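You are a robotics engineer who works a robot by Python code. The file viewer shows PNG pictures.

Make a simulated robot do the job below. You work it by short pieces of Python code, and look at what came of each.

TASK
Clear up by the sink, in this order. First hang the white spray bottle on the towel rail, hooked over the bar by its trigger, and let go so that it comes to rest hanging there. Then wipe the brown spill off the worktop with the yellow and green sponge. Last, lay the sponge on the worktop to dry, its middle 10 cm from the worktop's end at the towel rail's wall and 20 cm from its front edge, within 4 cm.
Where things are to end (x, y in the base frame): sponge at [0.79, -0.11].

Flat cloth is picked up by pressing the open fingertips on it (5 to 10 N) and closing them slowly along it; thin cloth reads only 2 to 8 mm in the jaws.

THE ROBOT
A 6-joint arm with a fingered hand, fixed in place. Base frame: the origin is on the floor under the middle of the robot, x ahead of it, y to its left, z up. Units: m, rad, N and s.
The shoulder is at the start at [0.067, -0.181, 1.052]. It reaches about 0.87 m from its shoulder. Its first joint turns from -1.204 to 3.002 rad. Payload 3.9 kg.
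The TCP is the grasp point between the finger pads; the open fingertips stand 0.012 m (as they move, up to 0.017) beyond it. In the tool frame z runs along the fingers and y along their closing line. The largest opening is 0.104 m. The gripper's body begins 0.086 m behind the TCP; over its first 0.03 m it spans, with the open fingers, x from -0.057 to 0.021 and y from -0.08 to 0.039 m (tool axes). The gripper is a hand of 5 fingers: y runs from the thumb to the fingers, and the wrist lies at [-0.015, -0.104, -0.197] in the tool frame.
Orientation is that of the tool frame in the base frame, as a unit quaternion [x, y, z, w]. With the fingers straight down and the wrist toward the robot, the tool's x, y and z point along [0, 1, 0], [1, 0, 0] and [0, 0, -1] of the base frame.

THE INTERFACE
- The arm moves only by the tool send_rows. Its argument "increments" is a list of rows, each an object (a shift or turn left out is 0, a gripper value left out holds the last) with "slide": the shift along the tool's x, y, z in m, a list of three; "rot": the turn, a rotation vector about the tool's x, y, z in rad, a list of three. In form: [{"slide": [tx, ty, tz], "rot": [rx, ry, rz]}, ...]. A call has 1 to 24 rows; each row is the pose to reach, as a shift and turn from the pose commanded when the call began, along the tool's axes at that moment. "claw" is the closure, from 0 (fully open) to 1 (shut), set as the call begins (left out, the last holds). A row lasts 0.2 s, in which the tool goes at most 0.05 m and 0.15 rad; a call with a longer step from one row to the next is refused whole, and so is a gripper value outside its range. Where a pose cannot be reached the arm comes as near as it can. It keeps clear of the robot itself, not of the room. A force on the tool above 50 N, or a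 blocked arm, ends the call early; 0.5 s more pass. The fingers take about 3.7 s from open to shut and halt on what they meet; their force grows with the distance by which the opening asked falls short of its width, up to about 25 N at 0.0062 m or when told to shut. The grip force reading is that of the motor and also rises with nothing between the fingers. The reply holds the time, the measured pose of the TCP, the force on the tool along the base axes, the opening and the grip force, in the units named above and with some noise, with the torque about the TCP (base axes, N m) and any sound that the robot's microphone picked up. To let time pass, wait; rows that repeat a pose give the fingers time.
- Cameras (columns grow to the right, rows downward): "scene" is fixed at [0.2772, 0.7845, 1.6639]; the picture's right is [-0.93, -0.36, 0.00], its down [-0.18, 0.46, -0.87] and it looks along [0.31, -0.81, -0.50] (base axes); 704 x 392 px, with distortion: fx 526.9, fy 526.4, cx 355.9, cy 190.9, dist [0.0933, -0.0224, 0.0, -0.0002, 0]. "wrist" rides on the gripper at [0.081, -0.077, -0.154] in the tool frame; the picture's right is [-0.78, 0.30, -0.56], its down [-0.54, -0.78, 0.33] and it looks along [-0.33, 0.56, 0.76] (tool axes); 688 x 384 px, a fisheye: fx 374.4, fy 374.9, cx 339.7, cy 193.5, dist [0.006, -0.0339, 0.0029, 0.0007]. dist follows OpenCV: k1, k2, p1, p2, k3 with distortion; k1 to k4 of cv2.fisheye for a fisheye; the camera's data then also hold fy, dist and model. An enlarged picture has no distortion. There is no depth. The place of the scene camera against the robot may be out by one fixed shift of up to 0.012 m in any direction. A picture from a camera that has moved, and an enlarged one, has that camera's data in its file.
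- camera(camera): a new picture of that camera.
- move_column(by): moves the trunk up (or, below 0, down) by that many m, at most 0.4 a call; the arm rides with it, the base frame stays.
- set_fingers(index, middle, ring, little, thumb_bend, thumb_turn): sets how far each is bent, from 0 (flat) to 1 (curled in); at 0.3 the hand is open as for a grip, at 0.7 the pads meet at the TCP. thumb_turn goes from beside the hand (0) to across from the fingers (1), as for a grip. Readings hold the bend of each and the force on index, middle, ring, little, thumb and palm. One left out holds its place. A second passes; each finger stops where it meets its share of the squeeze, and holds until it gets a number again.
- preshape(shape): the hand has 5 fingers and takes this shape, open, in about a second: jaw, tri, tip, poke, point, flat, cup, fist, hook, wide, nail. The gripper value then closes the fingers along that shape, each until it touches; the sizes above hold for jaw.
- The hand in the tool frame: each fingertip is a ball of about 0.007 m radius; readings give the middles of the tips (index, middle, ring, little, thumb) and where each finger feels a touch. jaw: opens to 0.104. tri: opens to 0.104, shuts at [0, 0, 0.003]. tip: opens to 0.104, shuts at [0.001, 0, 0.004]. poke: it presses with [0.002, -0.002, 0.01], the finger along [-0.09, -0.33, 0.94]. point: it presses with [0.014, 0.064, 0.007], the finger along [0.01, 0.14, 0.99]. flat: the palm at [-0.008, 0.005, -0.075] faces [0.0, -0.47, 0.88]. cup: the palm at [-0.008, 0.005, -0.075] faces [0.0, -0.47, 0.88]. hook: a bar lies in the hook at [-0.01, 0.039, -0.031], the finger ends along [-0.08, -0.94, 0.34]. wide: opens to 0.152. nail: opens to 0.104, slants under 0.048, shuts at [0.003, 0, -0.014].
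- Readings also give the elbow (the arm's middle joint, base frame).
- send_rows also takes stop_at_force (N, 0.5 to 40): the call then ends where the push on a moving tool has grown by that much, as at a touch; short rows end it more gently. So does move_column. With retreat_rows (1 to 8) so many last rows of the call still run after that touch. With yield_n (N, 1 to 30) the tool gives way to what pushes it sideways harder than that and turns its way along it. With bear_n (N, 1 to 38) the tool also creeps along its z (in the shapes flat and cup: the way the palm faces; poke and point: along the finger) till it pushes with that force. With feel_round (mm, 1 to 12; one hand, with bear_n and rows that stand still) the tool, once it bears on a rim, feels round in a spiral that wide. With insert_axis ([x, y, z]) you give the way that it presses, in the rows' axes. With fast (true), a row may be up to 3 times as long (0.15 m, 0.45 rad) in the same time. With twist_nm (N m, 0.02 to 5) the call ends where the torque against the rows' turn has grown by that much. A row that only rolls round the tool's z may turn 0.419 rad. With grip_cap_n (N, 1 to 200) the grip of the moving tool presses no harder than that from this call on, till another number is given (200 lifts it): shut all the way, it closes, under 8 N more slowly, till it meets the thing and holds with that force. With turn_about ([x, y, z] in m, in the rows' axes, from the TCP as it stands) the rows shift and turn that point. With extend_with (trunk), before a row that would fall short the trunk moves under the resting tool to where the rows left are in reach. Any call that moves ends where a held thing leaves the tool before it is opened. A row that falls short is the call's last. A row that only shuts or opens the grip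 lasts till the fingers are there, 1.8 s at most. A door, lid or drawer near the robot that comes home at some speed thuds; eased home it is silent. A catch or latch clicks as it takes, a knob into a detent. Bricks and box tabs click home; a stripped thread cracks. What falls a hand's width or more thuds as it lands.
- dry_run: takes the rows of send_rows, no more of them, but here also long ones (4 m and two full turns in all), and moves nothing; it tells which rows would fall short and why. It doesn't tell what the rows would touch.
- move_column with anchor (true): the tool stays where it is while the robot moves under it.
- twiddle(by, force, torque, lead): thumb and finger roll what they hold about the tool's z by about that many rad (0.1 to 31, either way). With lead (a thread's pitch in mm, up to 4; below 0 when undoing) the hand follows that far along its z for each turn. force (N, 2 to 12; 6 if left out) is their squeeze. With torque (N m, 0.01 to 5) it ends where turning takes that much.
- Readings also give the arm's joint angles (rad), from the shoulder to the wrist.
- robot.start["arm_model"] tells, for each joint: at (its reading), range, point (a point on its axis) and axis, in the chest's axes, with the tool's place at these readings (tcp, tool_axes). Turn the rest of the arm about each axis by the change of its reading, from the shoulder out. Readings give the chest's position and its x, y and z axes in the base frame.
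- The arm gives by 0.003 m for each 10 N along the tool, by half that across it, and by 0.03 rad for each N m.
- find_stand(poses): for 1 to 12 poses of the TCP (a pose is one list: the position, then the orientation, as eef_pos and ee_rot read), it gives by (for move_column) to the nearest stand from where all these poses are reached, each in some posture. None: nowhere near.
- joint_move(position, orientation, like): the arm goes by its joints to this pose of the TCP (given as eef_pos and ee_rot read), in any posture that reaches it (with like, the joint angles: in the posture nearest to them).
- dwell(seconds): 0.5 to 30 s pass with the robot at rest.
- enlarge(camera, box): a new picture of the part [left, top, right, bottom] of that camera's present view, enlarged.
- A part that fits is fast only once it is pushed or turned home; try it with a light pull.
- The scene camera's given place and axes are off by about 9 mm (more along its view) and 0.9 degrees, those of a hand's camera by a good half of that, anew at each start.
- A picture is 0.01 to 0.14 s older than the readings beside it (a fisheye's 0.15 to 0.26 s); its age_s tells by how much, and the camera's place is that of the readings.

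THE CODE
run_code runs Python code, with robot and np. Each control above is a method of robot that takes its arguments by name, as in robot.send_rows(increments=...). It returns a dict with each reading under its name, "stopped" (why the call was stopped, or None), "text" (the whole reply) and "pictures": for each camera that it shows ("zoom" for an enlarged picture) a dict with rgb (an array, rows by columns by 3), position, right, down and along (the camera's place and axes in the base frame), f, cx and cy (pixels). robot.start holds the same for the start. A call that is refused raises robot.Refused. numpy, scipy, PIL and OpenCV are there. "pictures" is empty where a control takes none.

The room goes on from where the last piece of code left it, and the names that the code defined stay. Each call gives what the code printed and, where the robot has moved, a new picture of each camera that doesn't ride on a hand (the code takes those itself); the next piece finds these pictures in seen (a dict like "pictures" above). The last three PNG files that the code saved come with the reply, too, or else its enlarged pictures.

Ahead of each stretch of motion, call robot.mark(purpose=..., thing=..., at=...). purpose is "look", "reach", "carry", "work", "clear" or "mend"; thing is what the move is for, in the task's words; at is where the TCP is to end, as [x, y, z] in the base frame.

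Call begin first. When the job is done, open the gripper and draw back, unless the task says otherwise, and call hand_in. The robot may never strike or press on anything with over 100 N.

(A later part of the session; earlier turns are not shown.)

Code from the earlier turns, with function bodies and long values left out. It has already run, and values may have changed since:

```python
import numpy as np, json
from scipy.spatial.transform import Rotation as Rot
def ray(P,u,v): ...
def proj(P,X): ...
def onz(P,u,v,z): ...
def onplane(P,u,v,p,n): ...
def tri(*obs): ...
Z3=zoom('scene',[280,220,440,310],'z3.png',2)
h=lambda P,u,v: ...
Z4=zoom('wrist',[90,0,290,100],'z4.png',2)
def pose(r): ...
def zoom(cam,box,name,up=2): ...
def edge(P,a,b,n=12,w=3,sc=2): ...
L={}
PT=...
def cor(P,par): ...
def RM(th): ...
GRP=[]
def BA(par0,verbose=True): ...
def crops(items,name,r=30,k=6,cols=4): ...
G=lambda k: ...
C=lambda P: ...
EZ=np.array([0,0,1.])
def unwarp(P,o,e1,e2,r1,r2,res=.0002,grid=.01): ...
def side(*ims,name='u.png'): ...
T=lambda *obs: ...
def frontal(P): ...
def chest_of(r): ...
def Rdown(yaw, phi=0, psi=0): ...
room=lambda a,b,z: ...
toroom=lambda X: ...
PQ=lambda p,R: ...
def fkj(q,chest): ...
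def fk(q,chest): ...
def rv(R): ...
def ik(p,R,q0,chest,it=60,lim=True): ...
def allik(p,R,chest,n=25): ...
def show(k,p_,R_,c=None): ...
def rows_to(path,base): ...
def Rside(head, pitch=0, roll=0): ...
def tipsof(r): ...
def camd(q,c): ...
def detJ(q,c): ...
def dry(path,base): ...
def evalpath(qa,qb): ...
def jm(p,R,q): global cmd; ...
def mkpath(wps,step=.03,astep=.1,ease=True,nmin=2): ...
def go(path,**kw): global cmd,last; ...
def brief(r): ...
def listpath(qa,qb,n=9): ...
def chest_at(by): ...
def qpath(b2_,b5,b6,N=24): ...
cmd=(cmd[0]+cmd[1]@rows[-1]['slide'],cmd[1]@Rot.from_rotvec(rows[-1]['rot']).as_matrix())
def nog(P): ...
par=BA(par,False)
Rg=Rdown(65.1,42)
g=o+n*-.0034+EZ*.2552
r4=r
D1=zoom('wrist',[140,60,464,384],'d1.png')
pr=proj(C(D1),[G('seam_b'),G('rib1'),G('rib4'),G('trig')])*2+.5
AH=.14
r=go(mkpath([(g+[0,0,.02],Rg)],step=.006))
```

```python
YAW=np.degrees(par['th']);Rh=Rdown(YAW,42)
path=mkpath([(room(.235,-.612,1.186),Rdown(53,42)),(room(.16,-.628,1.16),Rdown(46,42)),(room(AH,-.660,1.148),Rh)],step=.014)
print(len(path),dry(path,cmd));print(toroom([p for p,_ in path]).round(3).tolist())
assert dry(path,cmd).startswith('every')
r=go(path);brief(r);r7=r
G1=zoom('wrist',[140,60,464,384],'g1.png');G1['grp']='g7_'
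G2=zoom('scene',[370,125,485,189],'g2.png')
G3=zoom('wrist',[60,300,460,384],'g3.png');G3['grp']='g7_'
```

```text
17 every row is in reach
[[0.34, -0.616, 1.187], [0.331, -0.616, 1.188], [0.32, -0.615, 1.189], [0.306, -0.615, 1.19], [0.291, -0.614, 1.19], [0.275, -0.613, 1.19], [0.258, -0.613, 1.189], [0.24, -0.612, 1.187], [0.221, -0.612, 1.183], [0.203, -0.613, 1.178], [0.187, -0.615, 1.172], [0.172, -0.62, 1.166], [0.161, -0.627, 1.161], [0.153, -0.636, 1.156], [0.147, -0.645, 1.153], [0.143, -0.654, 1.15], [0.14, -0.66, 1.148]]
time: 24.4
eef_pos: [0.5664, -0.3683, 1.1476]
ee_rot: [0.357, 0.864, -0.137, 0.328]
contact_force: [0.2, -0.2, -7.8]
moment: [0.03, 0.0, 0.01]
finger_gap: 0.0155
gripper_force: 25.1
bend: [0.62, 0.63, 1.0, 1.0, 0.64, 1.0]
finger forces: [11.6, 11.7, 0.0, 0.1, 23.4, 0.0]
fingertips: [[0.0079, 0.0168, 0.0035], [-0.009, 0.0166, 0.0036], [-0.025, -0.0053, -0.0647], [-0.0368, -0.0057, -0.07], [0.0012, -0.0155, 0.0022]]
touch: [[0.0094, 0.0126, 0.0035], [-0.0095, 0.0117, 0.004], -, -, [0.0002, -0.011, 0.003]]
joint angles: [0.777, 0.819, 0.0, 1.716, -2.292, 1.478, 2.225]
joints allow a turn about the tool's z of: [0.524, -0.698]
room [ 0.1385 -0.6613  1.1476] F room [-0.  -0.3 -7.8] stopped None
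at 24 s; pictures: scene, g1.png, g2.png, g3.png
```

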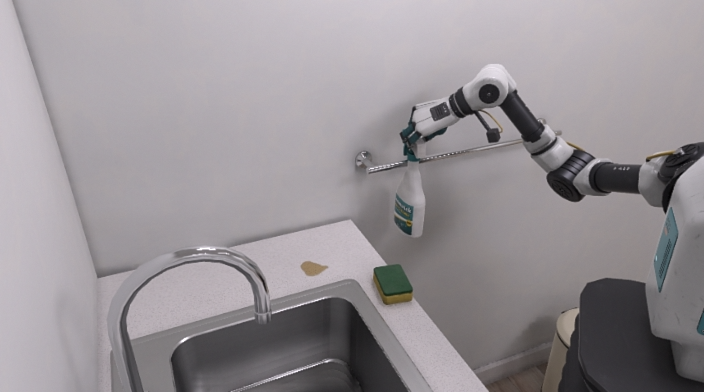

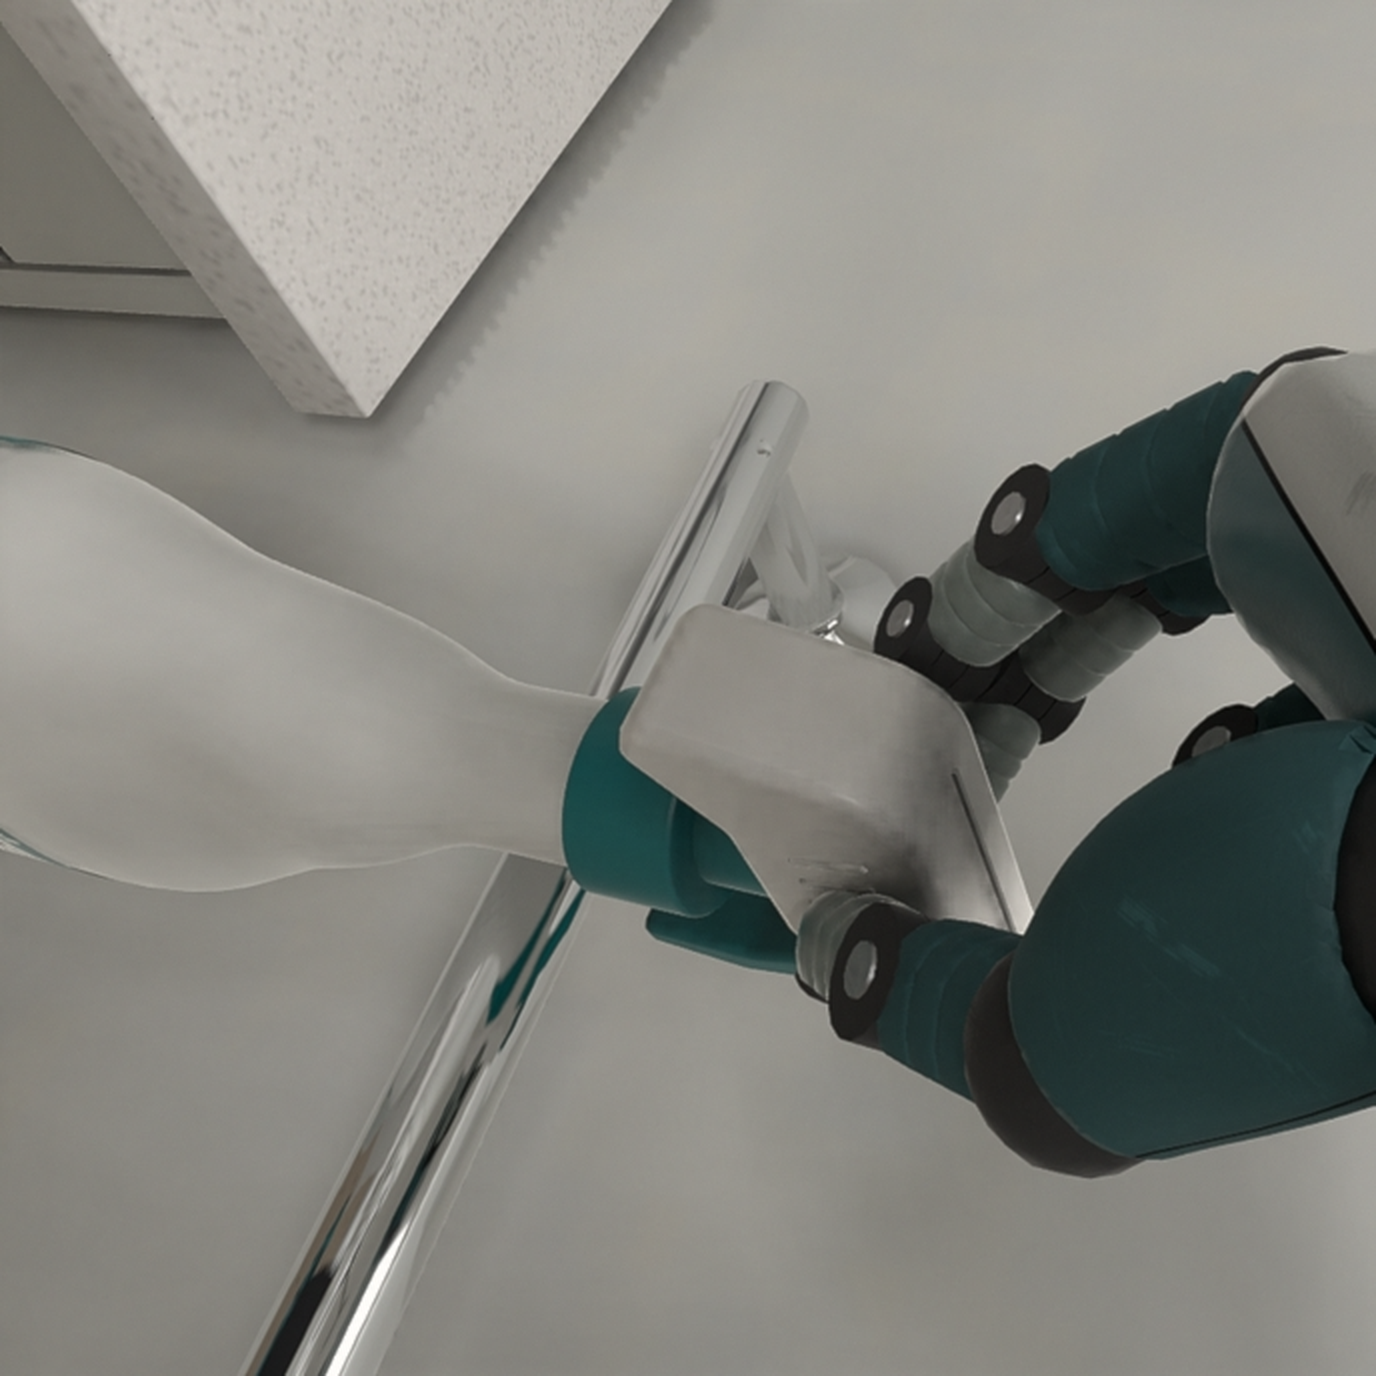

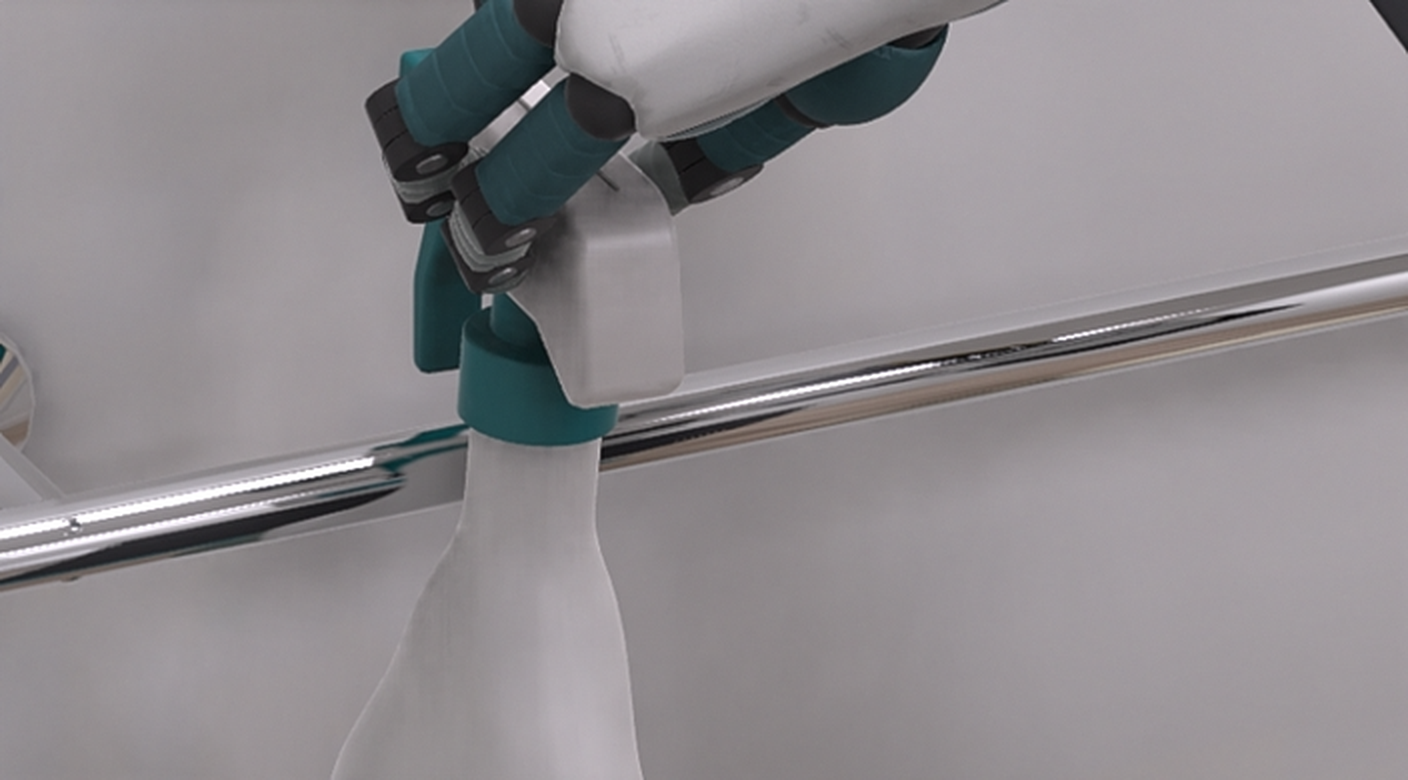

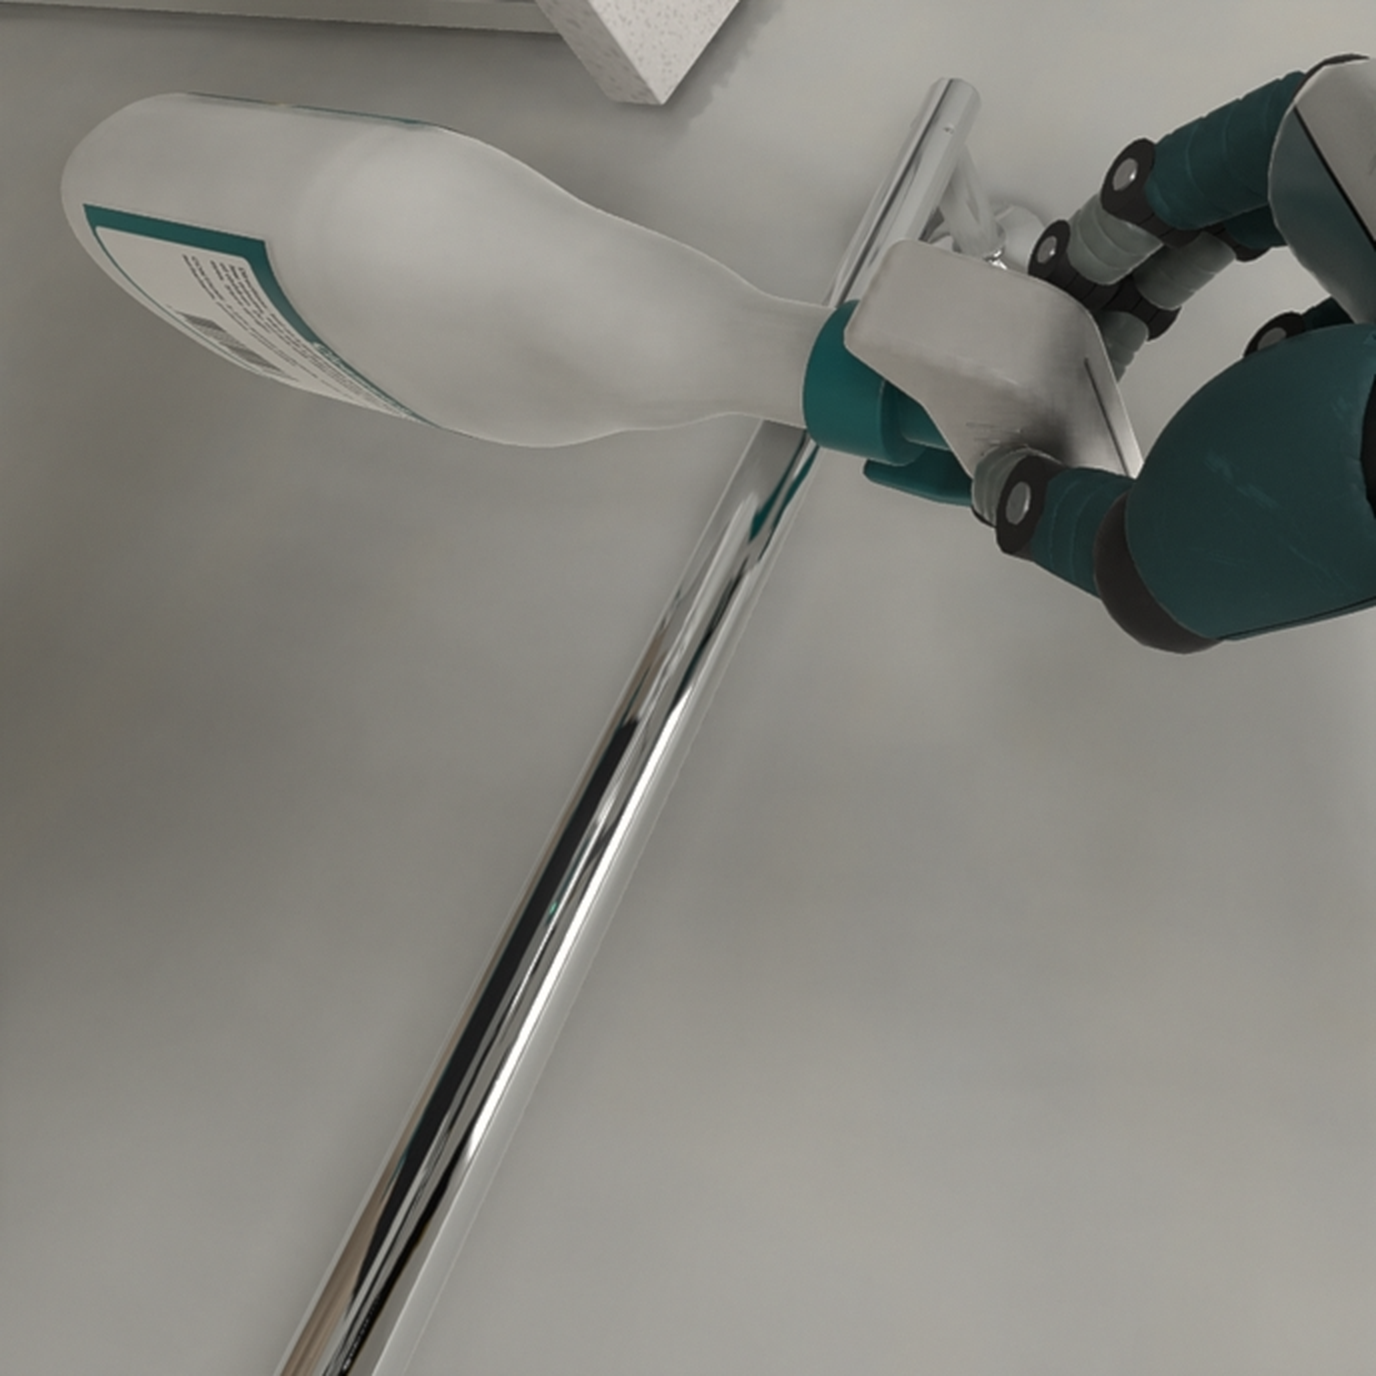

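```python
GRP[:]=['g0_','g1_','g2_','g3_','g4_','g7_']
PT['seam_b']+=[h(D1,958,784)];PT['rib1']+=[h(D1,868,885)];PT['rib4']+=[h(D1,895,940)];PT['bc']+=[h(D1,817,280)]
PT['bump']+=[h(G1,764,450)];PT['rend']+=[h(G1,777,403)]
L['end']+=edge(D1,(440,627),(800,294))+edge(G1,(380,402),(660,14));L['front']+=edge(G1,(62,12),(358,402))
L['rail']+=edge(G1,(705,470),(600,682))+edge(G1,(475,915),(250,1355))+edge(G1,(545,1000),(388,1355))
crops(L['rail'][-6:]+PT['bump'][-1:],'c.png',r=16,k=6,cols=7)
par=BA(par,False)
print({k:round(par[k],4) for k in('th','a_front','z_top','b_end','b_rail','z_rail','r_rail')},toroom(G('rend')),toroom(G('ros')),toroom(G('bump')))
print([round(par['g7_%d'%i],4) for i in range(6)])
for nm,ob in dict(seam_b=(h(G1,955,775),h(G2,618,189)),collar=(h(G1,628,808),h(G2,537,410)),neck=(h(G1,530,769),h(G2,531,500)),trig=(h(G1,650,925),h(G2,478,360))).items():
    X,e=T(*ob);print(nm,toroom(X),e)
```

```text
edge rms 0.03 off -1.3 0.4
edge rms 0.04 off -0.3 0.4
edge rms 1.08 off -2.3 -0.3
edge rms 0.87 off -2.1 -1.0
edge rms 0.24 off -0.2 -2.3
edge rms 0.67 off 0.2 1.5
{'th': np.float64(0.7892), 'a_front': np.float64(0.2772), 'z_top': np.float64(0.9102), 'b_end': np.float64(-0.7392), 'b_rail': np.float64(-0.6936), 'z_rail': np.float64(1.0749), 'r_rail': np.float64(0.0083)} [ 0.2497 -0.6911  1.0762] [ 0.2326 -0.7574  1.0749] [ 0.2335 -0.6873  1.0804]
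[np.float64(0.0007), np.float64(-0.0002), np.float64(0.001), np.float64(-0.0006), np.float64(0.0015), np.float64(-0.0003)]
seam_b [ 0.1387 -0.639   1.1591] [0.0002, 0.0002]
collar [ 0.1374 -0.6666  1.099 ] [0.0007, 0.0007]
neck [ 0.1394 -0.6636  1.0803] [0.001, 0.001]
trig [ 0.1313 -0.7016  1.0931] [0.0002, 0.0002]
at 24 s; pictures: c.png
```

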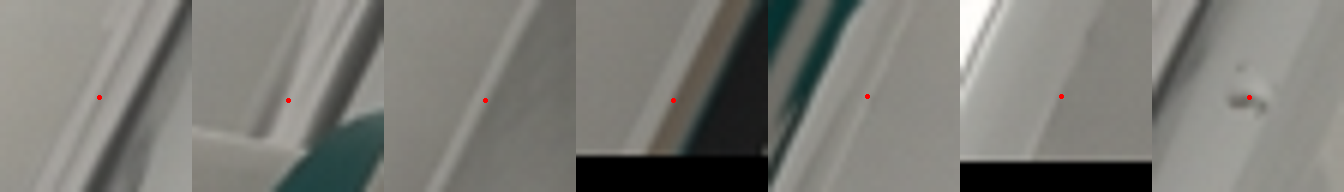

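```python
ea,eb=RM(par['th'])[:2]
c0=cmd;bar=room(AH,par['b_rail'],par['z_rail'])
def hook(dz,tilt,db=-.002):
    Rt=Rot.from_rotvec(-ea*np.radians(tilt)).as_matrix()
    return bar+Rt@(c0[0]+eb*db+EZ*dz-bar),Rt@c0[1]
print(toroom(hook(-.05,8)[1][:,2]),toroom(c0[1][:,2]))
dzs=[-.002,-.006,-.011,-.016,-.021,-.026,-.031,-.035,-.039,-.042,-.045,-.047,-.049,-.051,-.053,-.055,-.057]
tl=[0,0,0,0,0,.3,1,2,3.2,4.5,5.7,6.7,7.5,8,8,8,8]
path=[hook(d,t,db=-.0012 if i==0 else -.002) for i,(d,t) in enumerate(zip(dzs,tl))]
print(dry(path,cmd))
r=go(path,stop_at_force=4);brief(r);r8=r
H1=zoom('wrist',[140,60,464,384],'h1.png')
H2=zoom('scene',[370,135,485,199],'h2.png')
print([(d,round(float(np.linalg.norm(p-r['eef_pos'])),4)) for d,(p,_) in zip(dzs,path)])
```

```text
[-0.001  -0.766  -0.6428] [-0.001  -0.6691 -0.7431]
every row is in reach
time: 27.2
eef_pos: [0.5671, -0.3676, 1.1039]
ee_rot: [0.353, 0.85, -0.151, 0.361]
contact_force: [2.9, -1.7, -5.2]
moment: [0.02, -0.05, -0.11]
finger_gap: 0.0153
gripper_force: 25.1
bend: [0.62, 0.63, 1.0, 1.0, 0.64, 1.0]
finger forces: [10.4, 14.8, 0.1, 0.1, 24.6, 0.0]
fingertips: [[0.0079, 0.0168, 0.0035], [-0.0072, 0.0169, 0.0044], [-0.025, -0.0053, -0.0647], [-0.0368, -0.0057, -0.07], [-0.0012, -0.0162, 0.0028]]
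touch: [[0.0074, 0.0119, 0.0039], [-0.0072, 0.0132, 0.0042], -, -, [-0.0009, -0.0116, 0.0028]]
joint angles: [0.618, 0.846, 0.0, 1.784, -2.332, 1.314, 2.241]
joints allow a turn about the tool's z of: [0.524, -0.873]
stopped in row 11: the force on the tool changed by as much as was asked; the commanded pose now lies on the row's line, as far along as the tool got
room [ 0.1385 -0.6615  1.1039] F room [ 0.8 -3.3 -5.2] stopped stopped in row 11: the force on the tool changed by as much as was asked; the commanded pose now lies on the row's line, as far along as the tool got
[(-0.002, 0.0421), (-0.006, 0.0381), (-0.011, 0.0331), (-0.016, 0.0281), (-0.021, 0.0231), (-0.026, 0.0179), (-0.031, 0.0126), (-0.035, 0.008), (-0.039, 0.0035), (-0.042, 0.0018), (-0.045, 0.0046), (-0.047, 0.0071), (-0.049, 0.0095), (-0.051, 0.0117), (-0.053, 0.0136), (-0.055, 0.0155), (-0.057, 0.0175)]
at 27 s; pictures: scene, h1.png, h2.png
```

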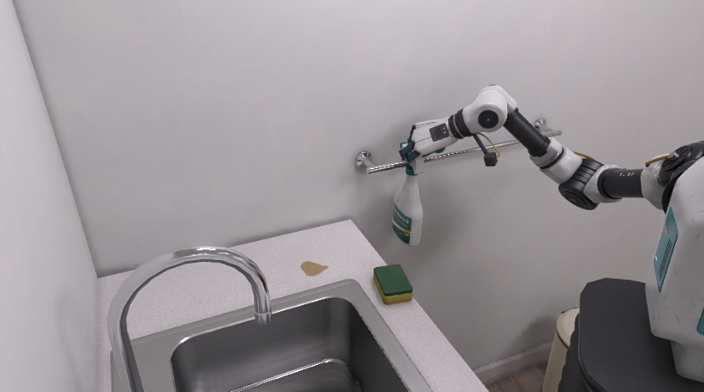

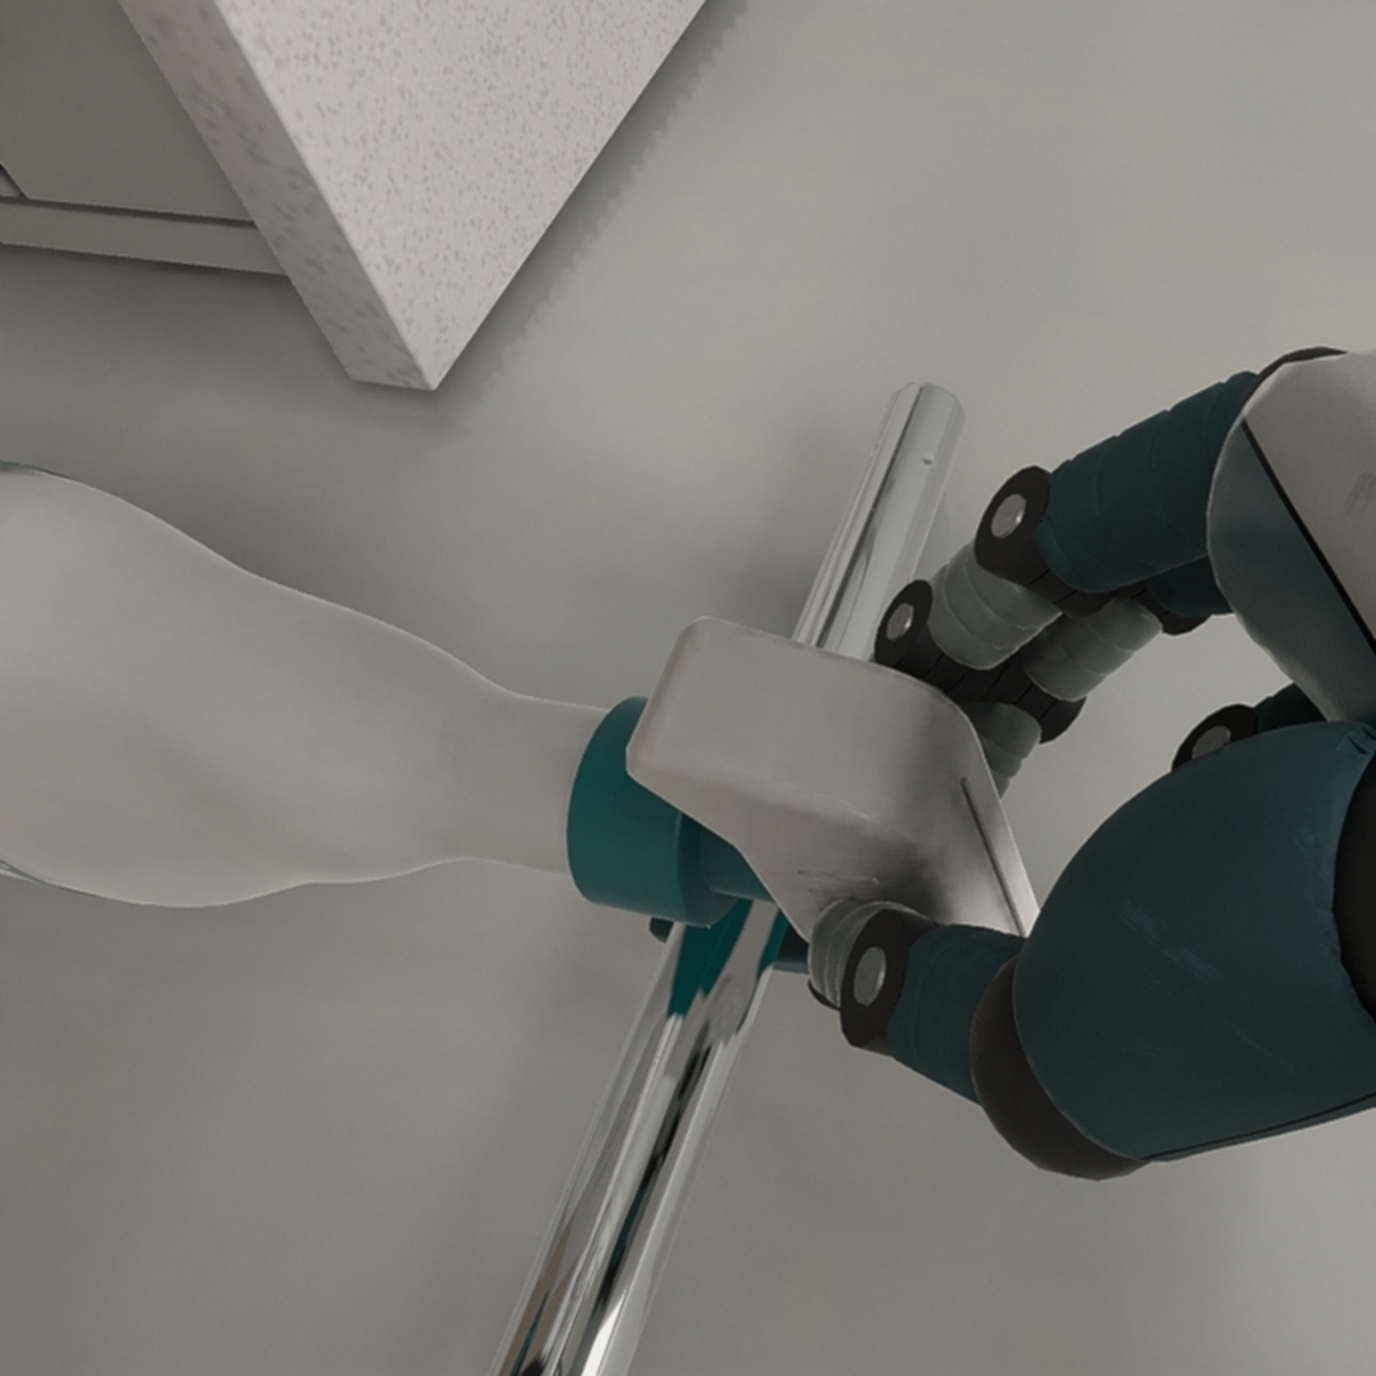

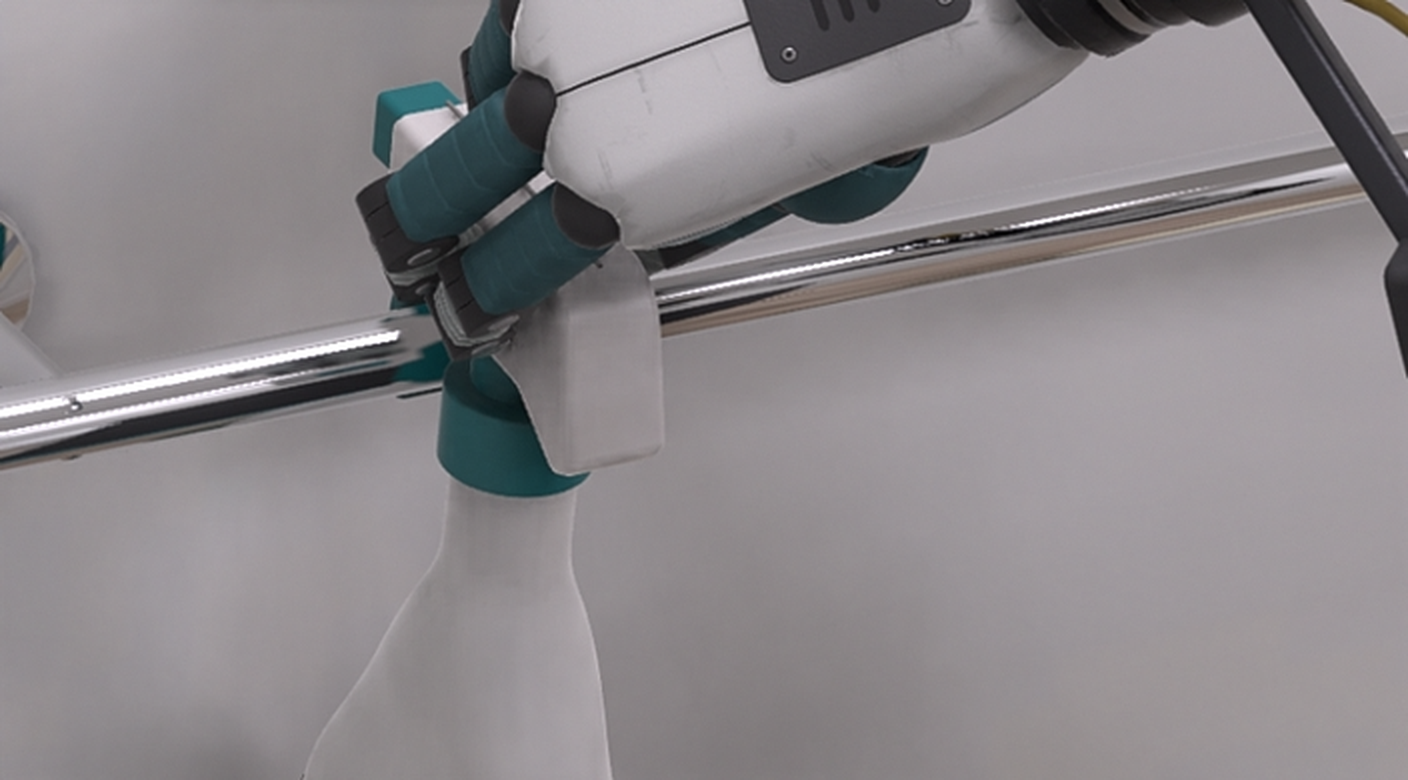

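```python
cmd=hook(-.042,4.5)
path=[hook(*x) for x in ((-.043,5.3,-.0032),(-.0445,6.2,-.0043),(-.046,7.1,-.0051),(-.0475,7.9,-.0057),(-.049,8.4,-.0061),(-.050,8.5,-.0063))]
r=go(path,stop_at_force=6);brief(r);r9=r
I1=zoom('wrist',[140,60,464,384],'i1.png')
I2=zoom('scene',[350,130,480,255],'i2.png')
print(toroom(cmd[0]))
```

```text
time: 28.6
eef_pos: [0.5669, -0.3674, 1.1043]
ee_rot: [0.35, 0.842, -0.156, 0.38]
contact_force: [-0.6, 0.7, -2.8]
moment: [0.04, 0.01, -0.07]
finger_gap: 0.016
gripper_force: 24.8
bend: [0.63, 0.63, 1.0, 1.0, 0.64, 1.0]
finger forces: [12.4, 12.5, 0.0, 0.1, 25.1, 0.0]
fingertips: [[0.0076, 0.0159, 0.0041], [-0.0082, 0.018, 0.0028], [-0.025, -0.0053, -0.0647], [-0.0368, -0.0057, -0.07], [-0.0012, -0.0162, 0.0028]]
touch: [[0.008, 0.0119, 0.0036], [-0.0085, 0.0122, 0.0031], -, -, [-0.0009, -0.0119, 0.0033]]
joint angles: [0.586, 0.857, 0.0, 1.808, -2.354, 1.269, 2.244]
joints allow a turn about the tool's z of: [0.524, -1.047]
stopped in row 4: the force on the tool changed by as much as was asked; the commanded pose now lies on the row's line, as far along as the tool got
room [ 0.1385 -0.6612  1.1043] F room [ 0.1  0.9 -2.8] stopped stopped in row 4: the force on the tool changed by as much as was asked; the commanded pose now lies on the row's line, as far along as the tool got
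[ 0.1385 -0.6612  1.1043]
at 29 s; pictures: scene, i1.png, i2.png
```

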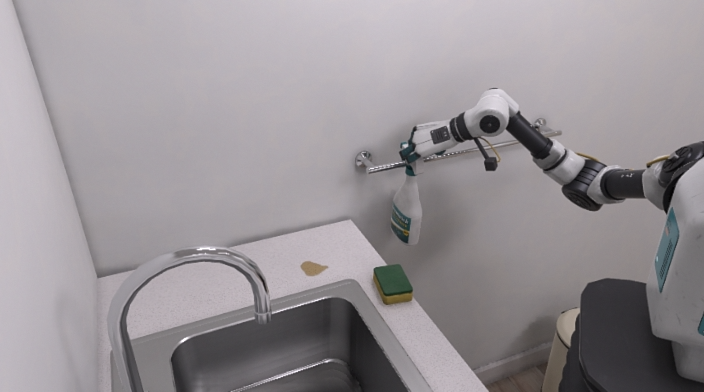

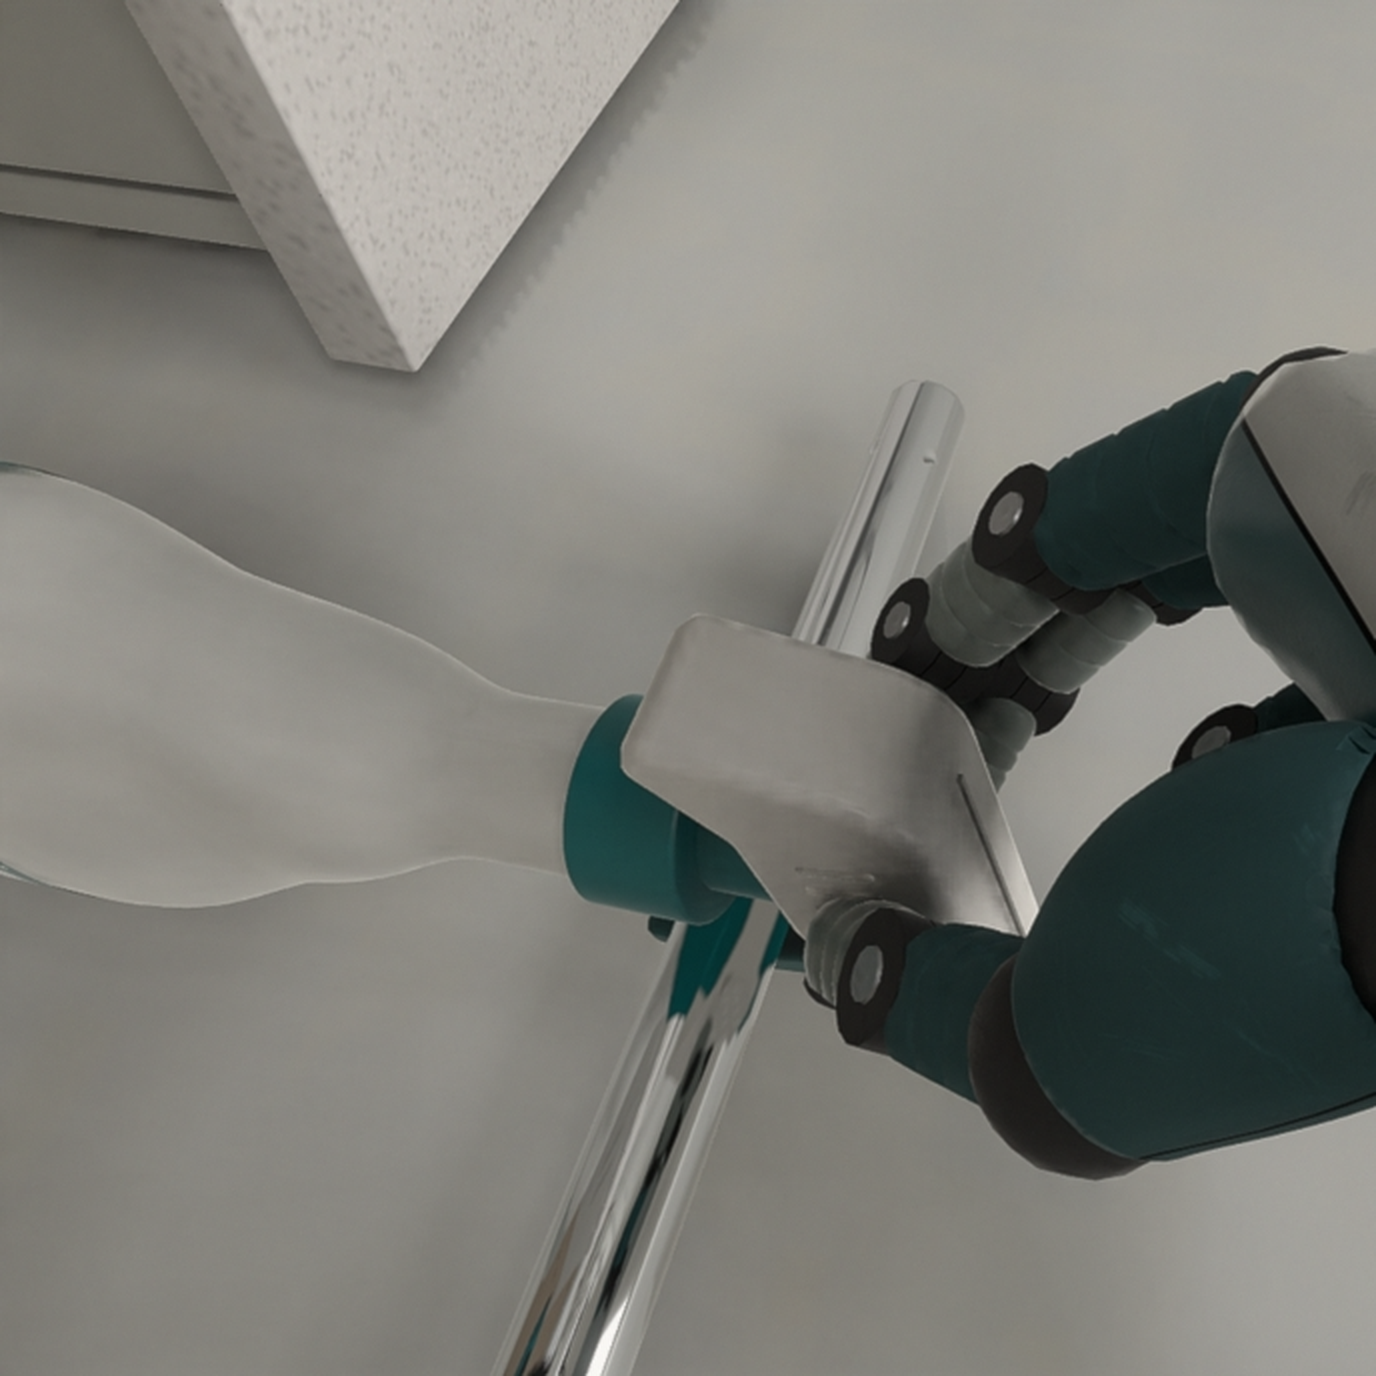

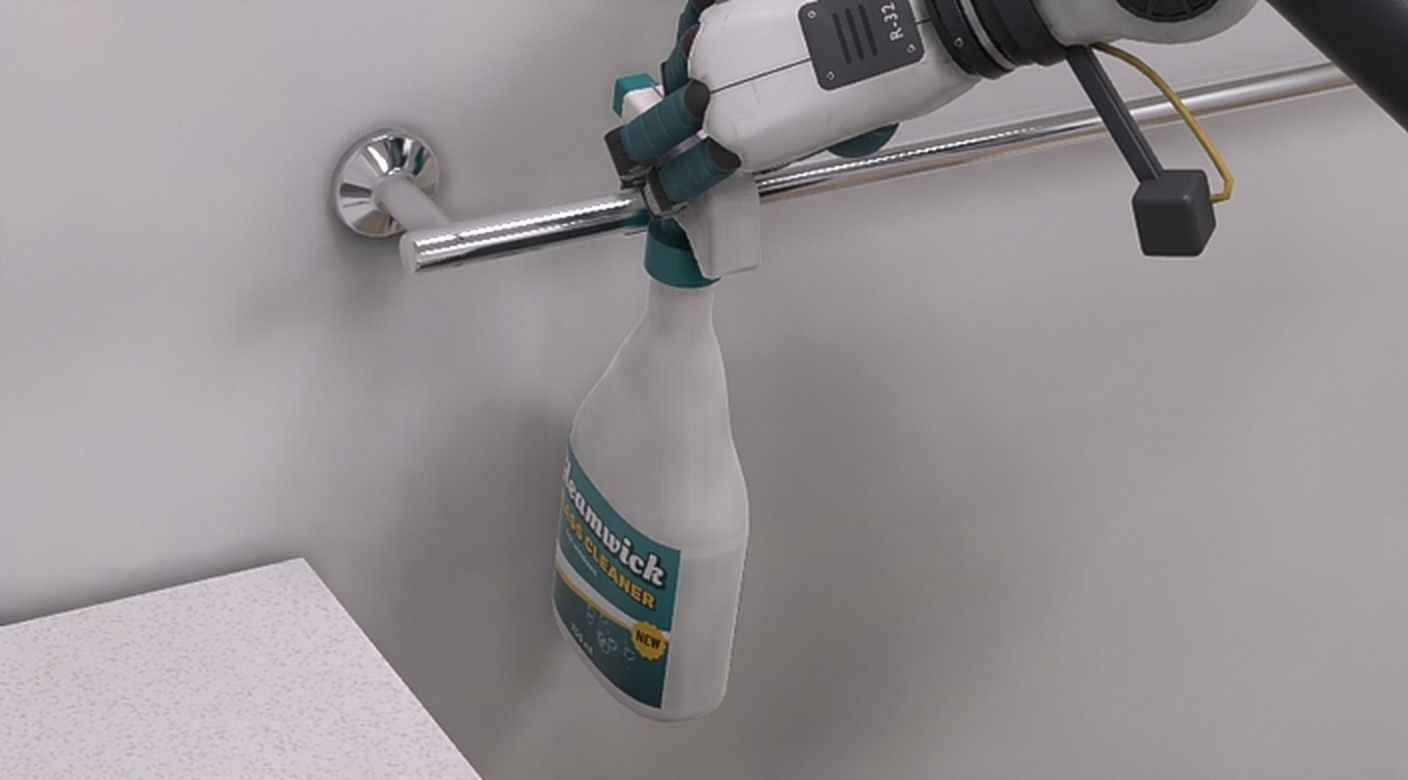

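```python
c1=cmd
def about_bar(t,dz):
    Rt=Rot.from_rotvec(-ea*np.radians(t)).as_matrix();return bar+Rt@(c1[0]-bar)+EZ*dz,Rt@c1[1]
r=go([about_bar(.9,-.0004),about_bar(1.7,-.0008)]);brief(r)
assert r['contact_force'][2]>-3.5
robot.mark(purpose='clear',thing='white spray bottle',at=[float(v) for v in room(.15,-.57,1.14)])
r=go([cmd],claw=.55);brief(r);r10=r
J1=zoom('wrist',[140,60,464,384],'j1.png')
J2=zoom('scene',[350,130,480,255],'j2.png')
```

```text
time: 29.4
eef_pos: [0.5672, -0.3668, 1.1028]
ee_rot: [0.346, 0.836, -0.162, 0.395]
contact_force: [0.1, 0.2, -2.4]
moment: [-0.01, 0.05, -0.05]
finger_gap: 0.0161
gripper_force: 25.3
bend: [0.63, 0.63, 1.0, 1.0, 0.64, 1.0]
finger forces: [13.1, 12.4, 0.0, 0.0, 24.9, 0.0]
fingertips: [[0.0076, 0.0159, 0.0041], [-0.0091, 0.017, 0.0029], [-0.025, -0.0053, -0.0647], [-0.0368, -0.0057, -0.07], [-0.0012, -0.0162, 0.0028]]
touch: [[0.0085, 0.0121, 0.004], [-0.009, 0.0119, 0.0026], -, -, [-0.0012, -0.0116, 0.0035]]
joint angles: [0.562, 0.869, 0.0, 1.829, -2.368, 1.237, 2.246]
joints allow a turn about the tool's z of: [0.524, -1.047]
room [ 0.1392 -0.661   1.1028] F room [ 0.2  0.1 -2.4] stopped None
time: 31.9
eef_pos: [0.5659, -0.3681, 1.1038]
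ee_rot: [0.344, 0.836, -0.162, 0.396]
contact_force: [-0.4, 0.2, 0.2]
mean force: [0.23, -0.02, -1.45]
moment: [0.04, 0.02, 0.02]
finger_gap: 0.0475
gripper_force: 0.0
bend: [0.52, 0.52, 0.96, 0.97, 0.52, 1.0]
finger forces: [0.0, 0.1, 0.1, 0.0, 0.0, 0.0]
fingertips: [[0.0084, 0.0308, 0.0039], [-0.0079, 0.0298, 0.0039], [-0.025, -0.0067, -0.0562], [-0.0366, -0.008, -0.0625], [-0.0006, -0.0315, 0.0025]]
joint angles: [0.56, 0.873, 0.0, 1.831, -2.363, 1.236, 2.244]
joints allow a turn about the tool's z of: [0.524, -1.047]
room [ 0.1373 -0.661   1.1038] F room [-0.1  0.4  0.2] stopped None
at 32 s; pictures: scene, j1.png, j2.png
```

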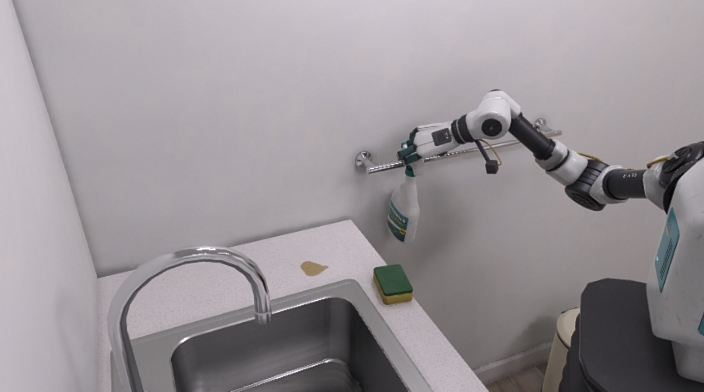

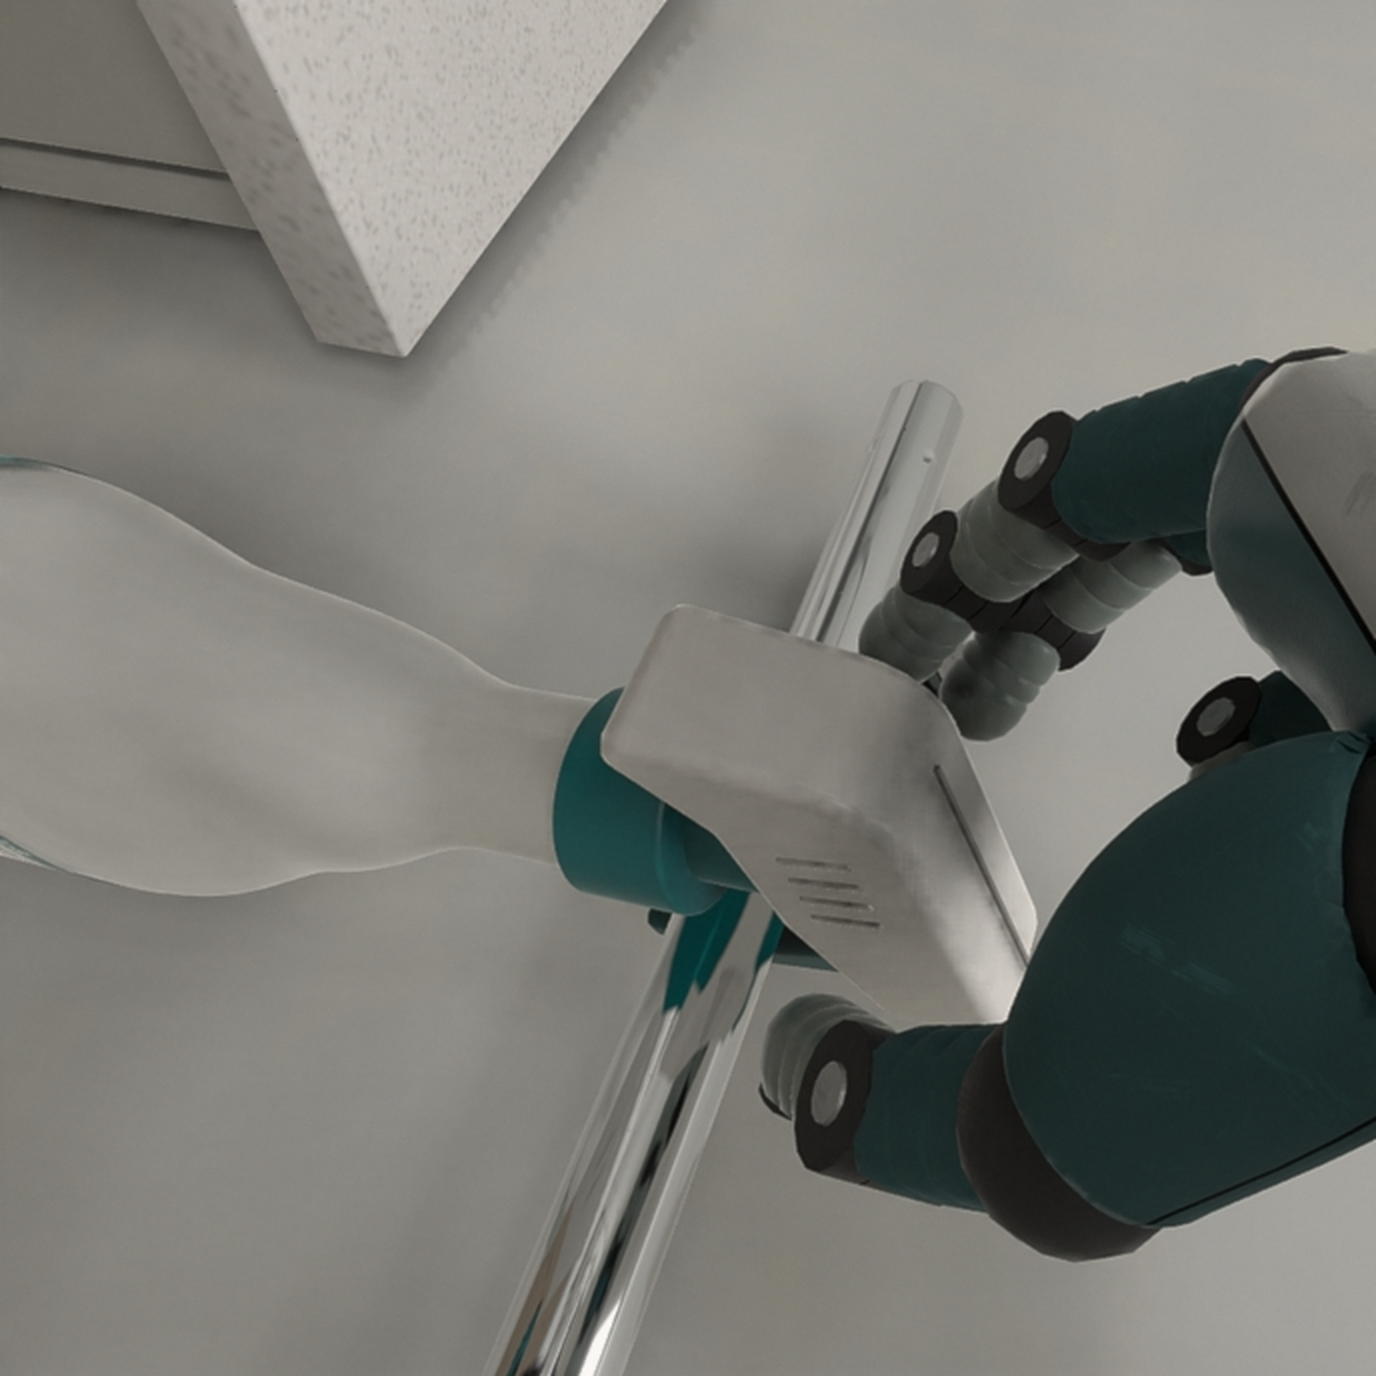

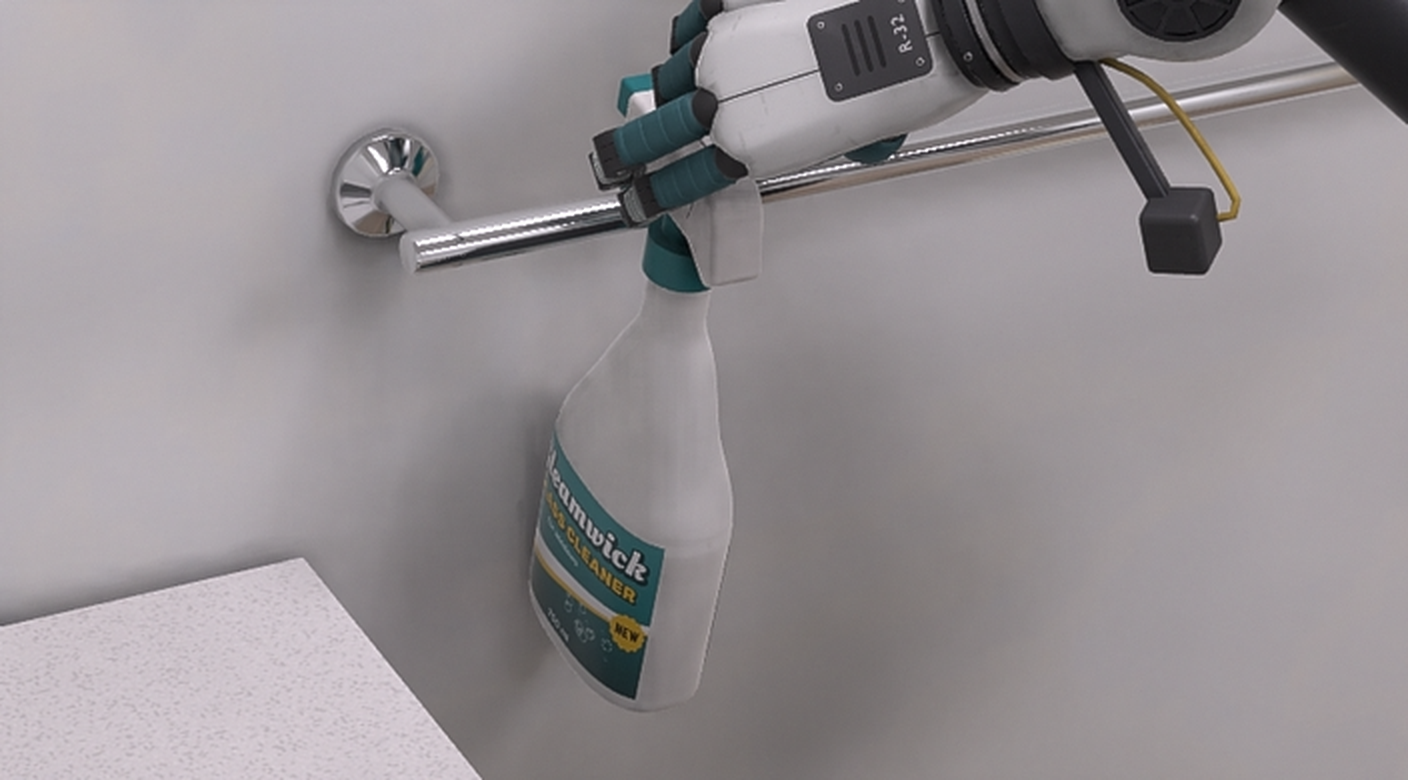

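```python
ch=chest_of(r10);qn=np.array(r10['joint angles']);ZT=par['z_top']
cs=np.array([T(h(Z3,*a),h(Z4,*b))[0] for a,b in [((818,413),(775,535)),((1050,378),(793,735)),((1168,603),(332,628)),((918,652),(335,405))]])
print(toroom(cs),cs.mean(0),toroom(cs.mean(0)))
K1=zoom('scene',[270,210,430,310],None)
O=np.array([0,0,ZT])
side(unwarp(K1,O,ea,eb,(.25,.56),(-.76,-.36),res=.0005,grid=.02),unwarp(Z4,O,ea,eb,(.25,.56),(-.76,-.36),res=.0005,grid=.02),name='u1.png')
O2=O+[0,0,.032]
side(unwarp(K1,O2,ea,eb,(.25,.37),(-.51,-.36),res=.0002),unwarp(Z4,O2,ea,eb,(.25,.37),(-.51,-.36),res=.0002),name='u2.png')
print('target',toroom([.79,-.11,0]),par['a_front']+.2,par['b_end']+.1)
```

```text
[[ 0.3314 -0.4876  0.9431]
 [ 0.2689 -0.477   0.9426]
 [ 0.2845 -0.3849  0.942 ]
 [ 0.3484 -0.3959  0.9407]] [ 0.5269 -0.0885  0.9421] [ 0.3083 -0.4364  0.9421]
target [ 0.4784 -0.6382  0.    ] 0.47718602760948337 -0.6391832068979211
at 32 s; pictures: u1.png, u2.png
```

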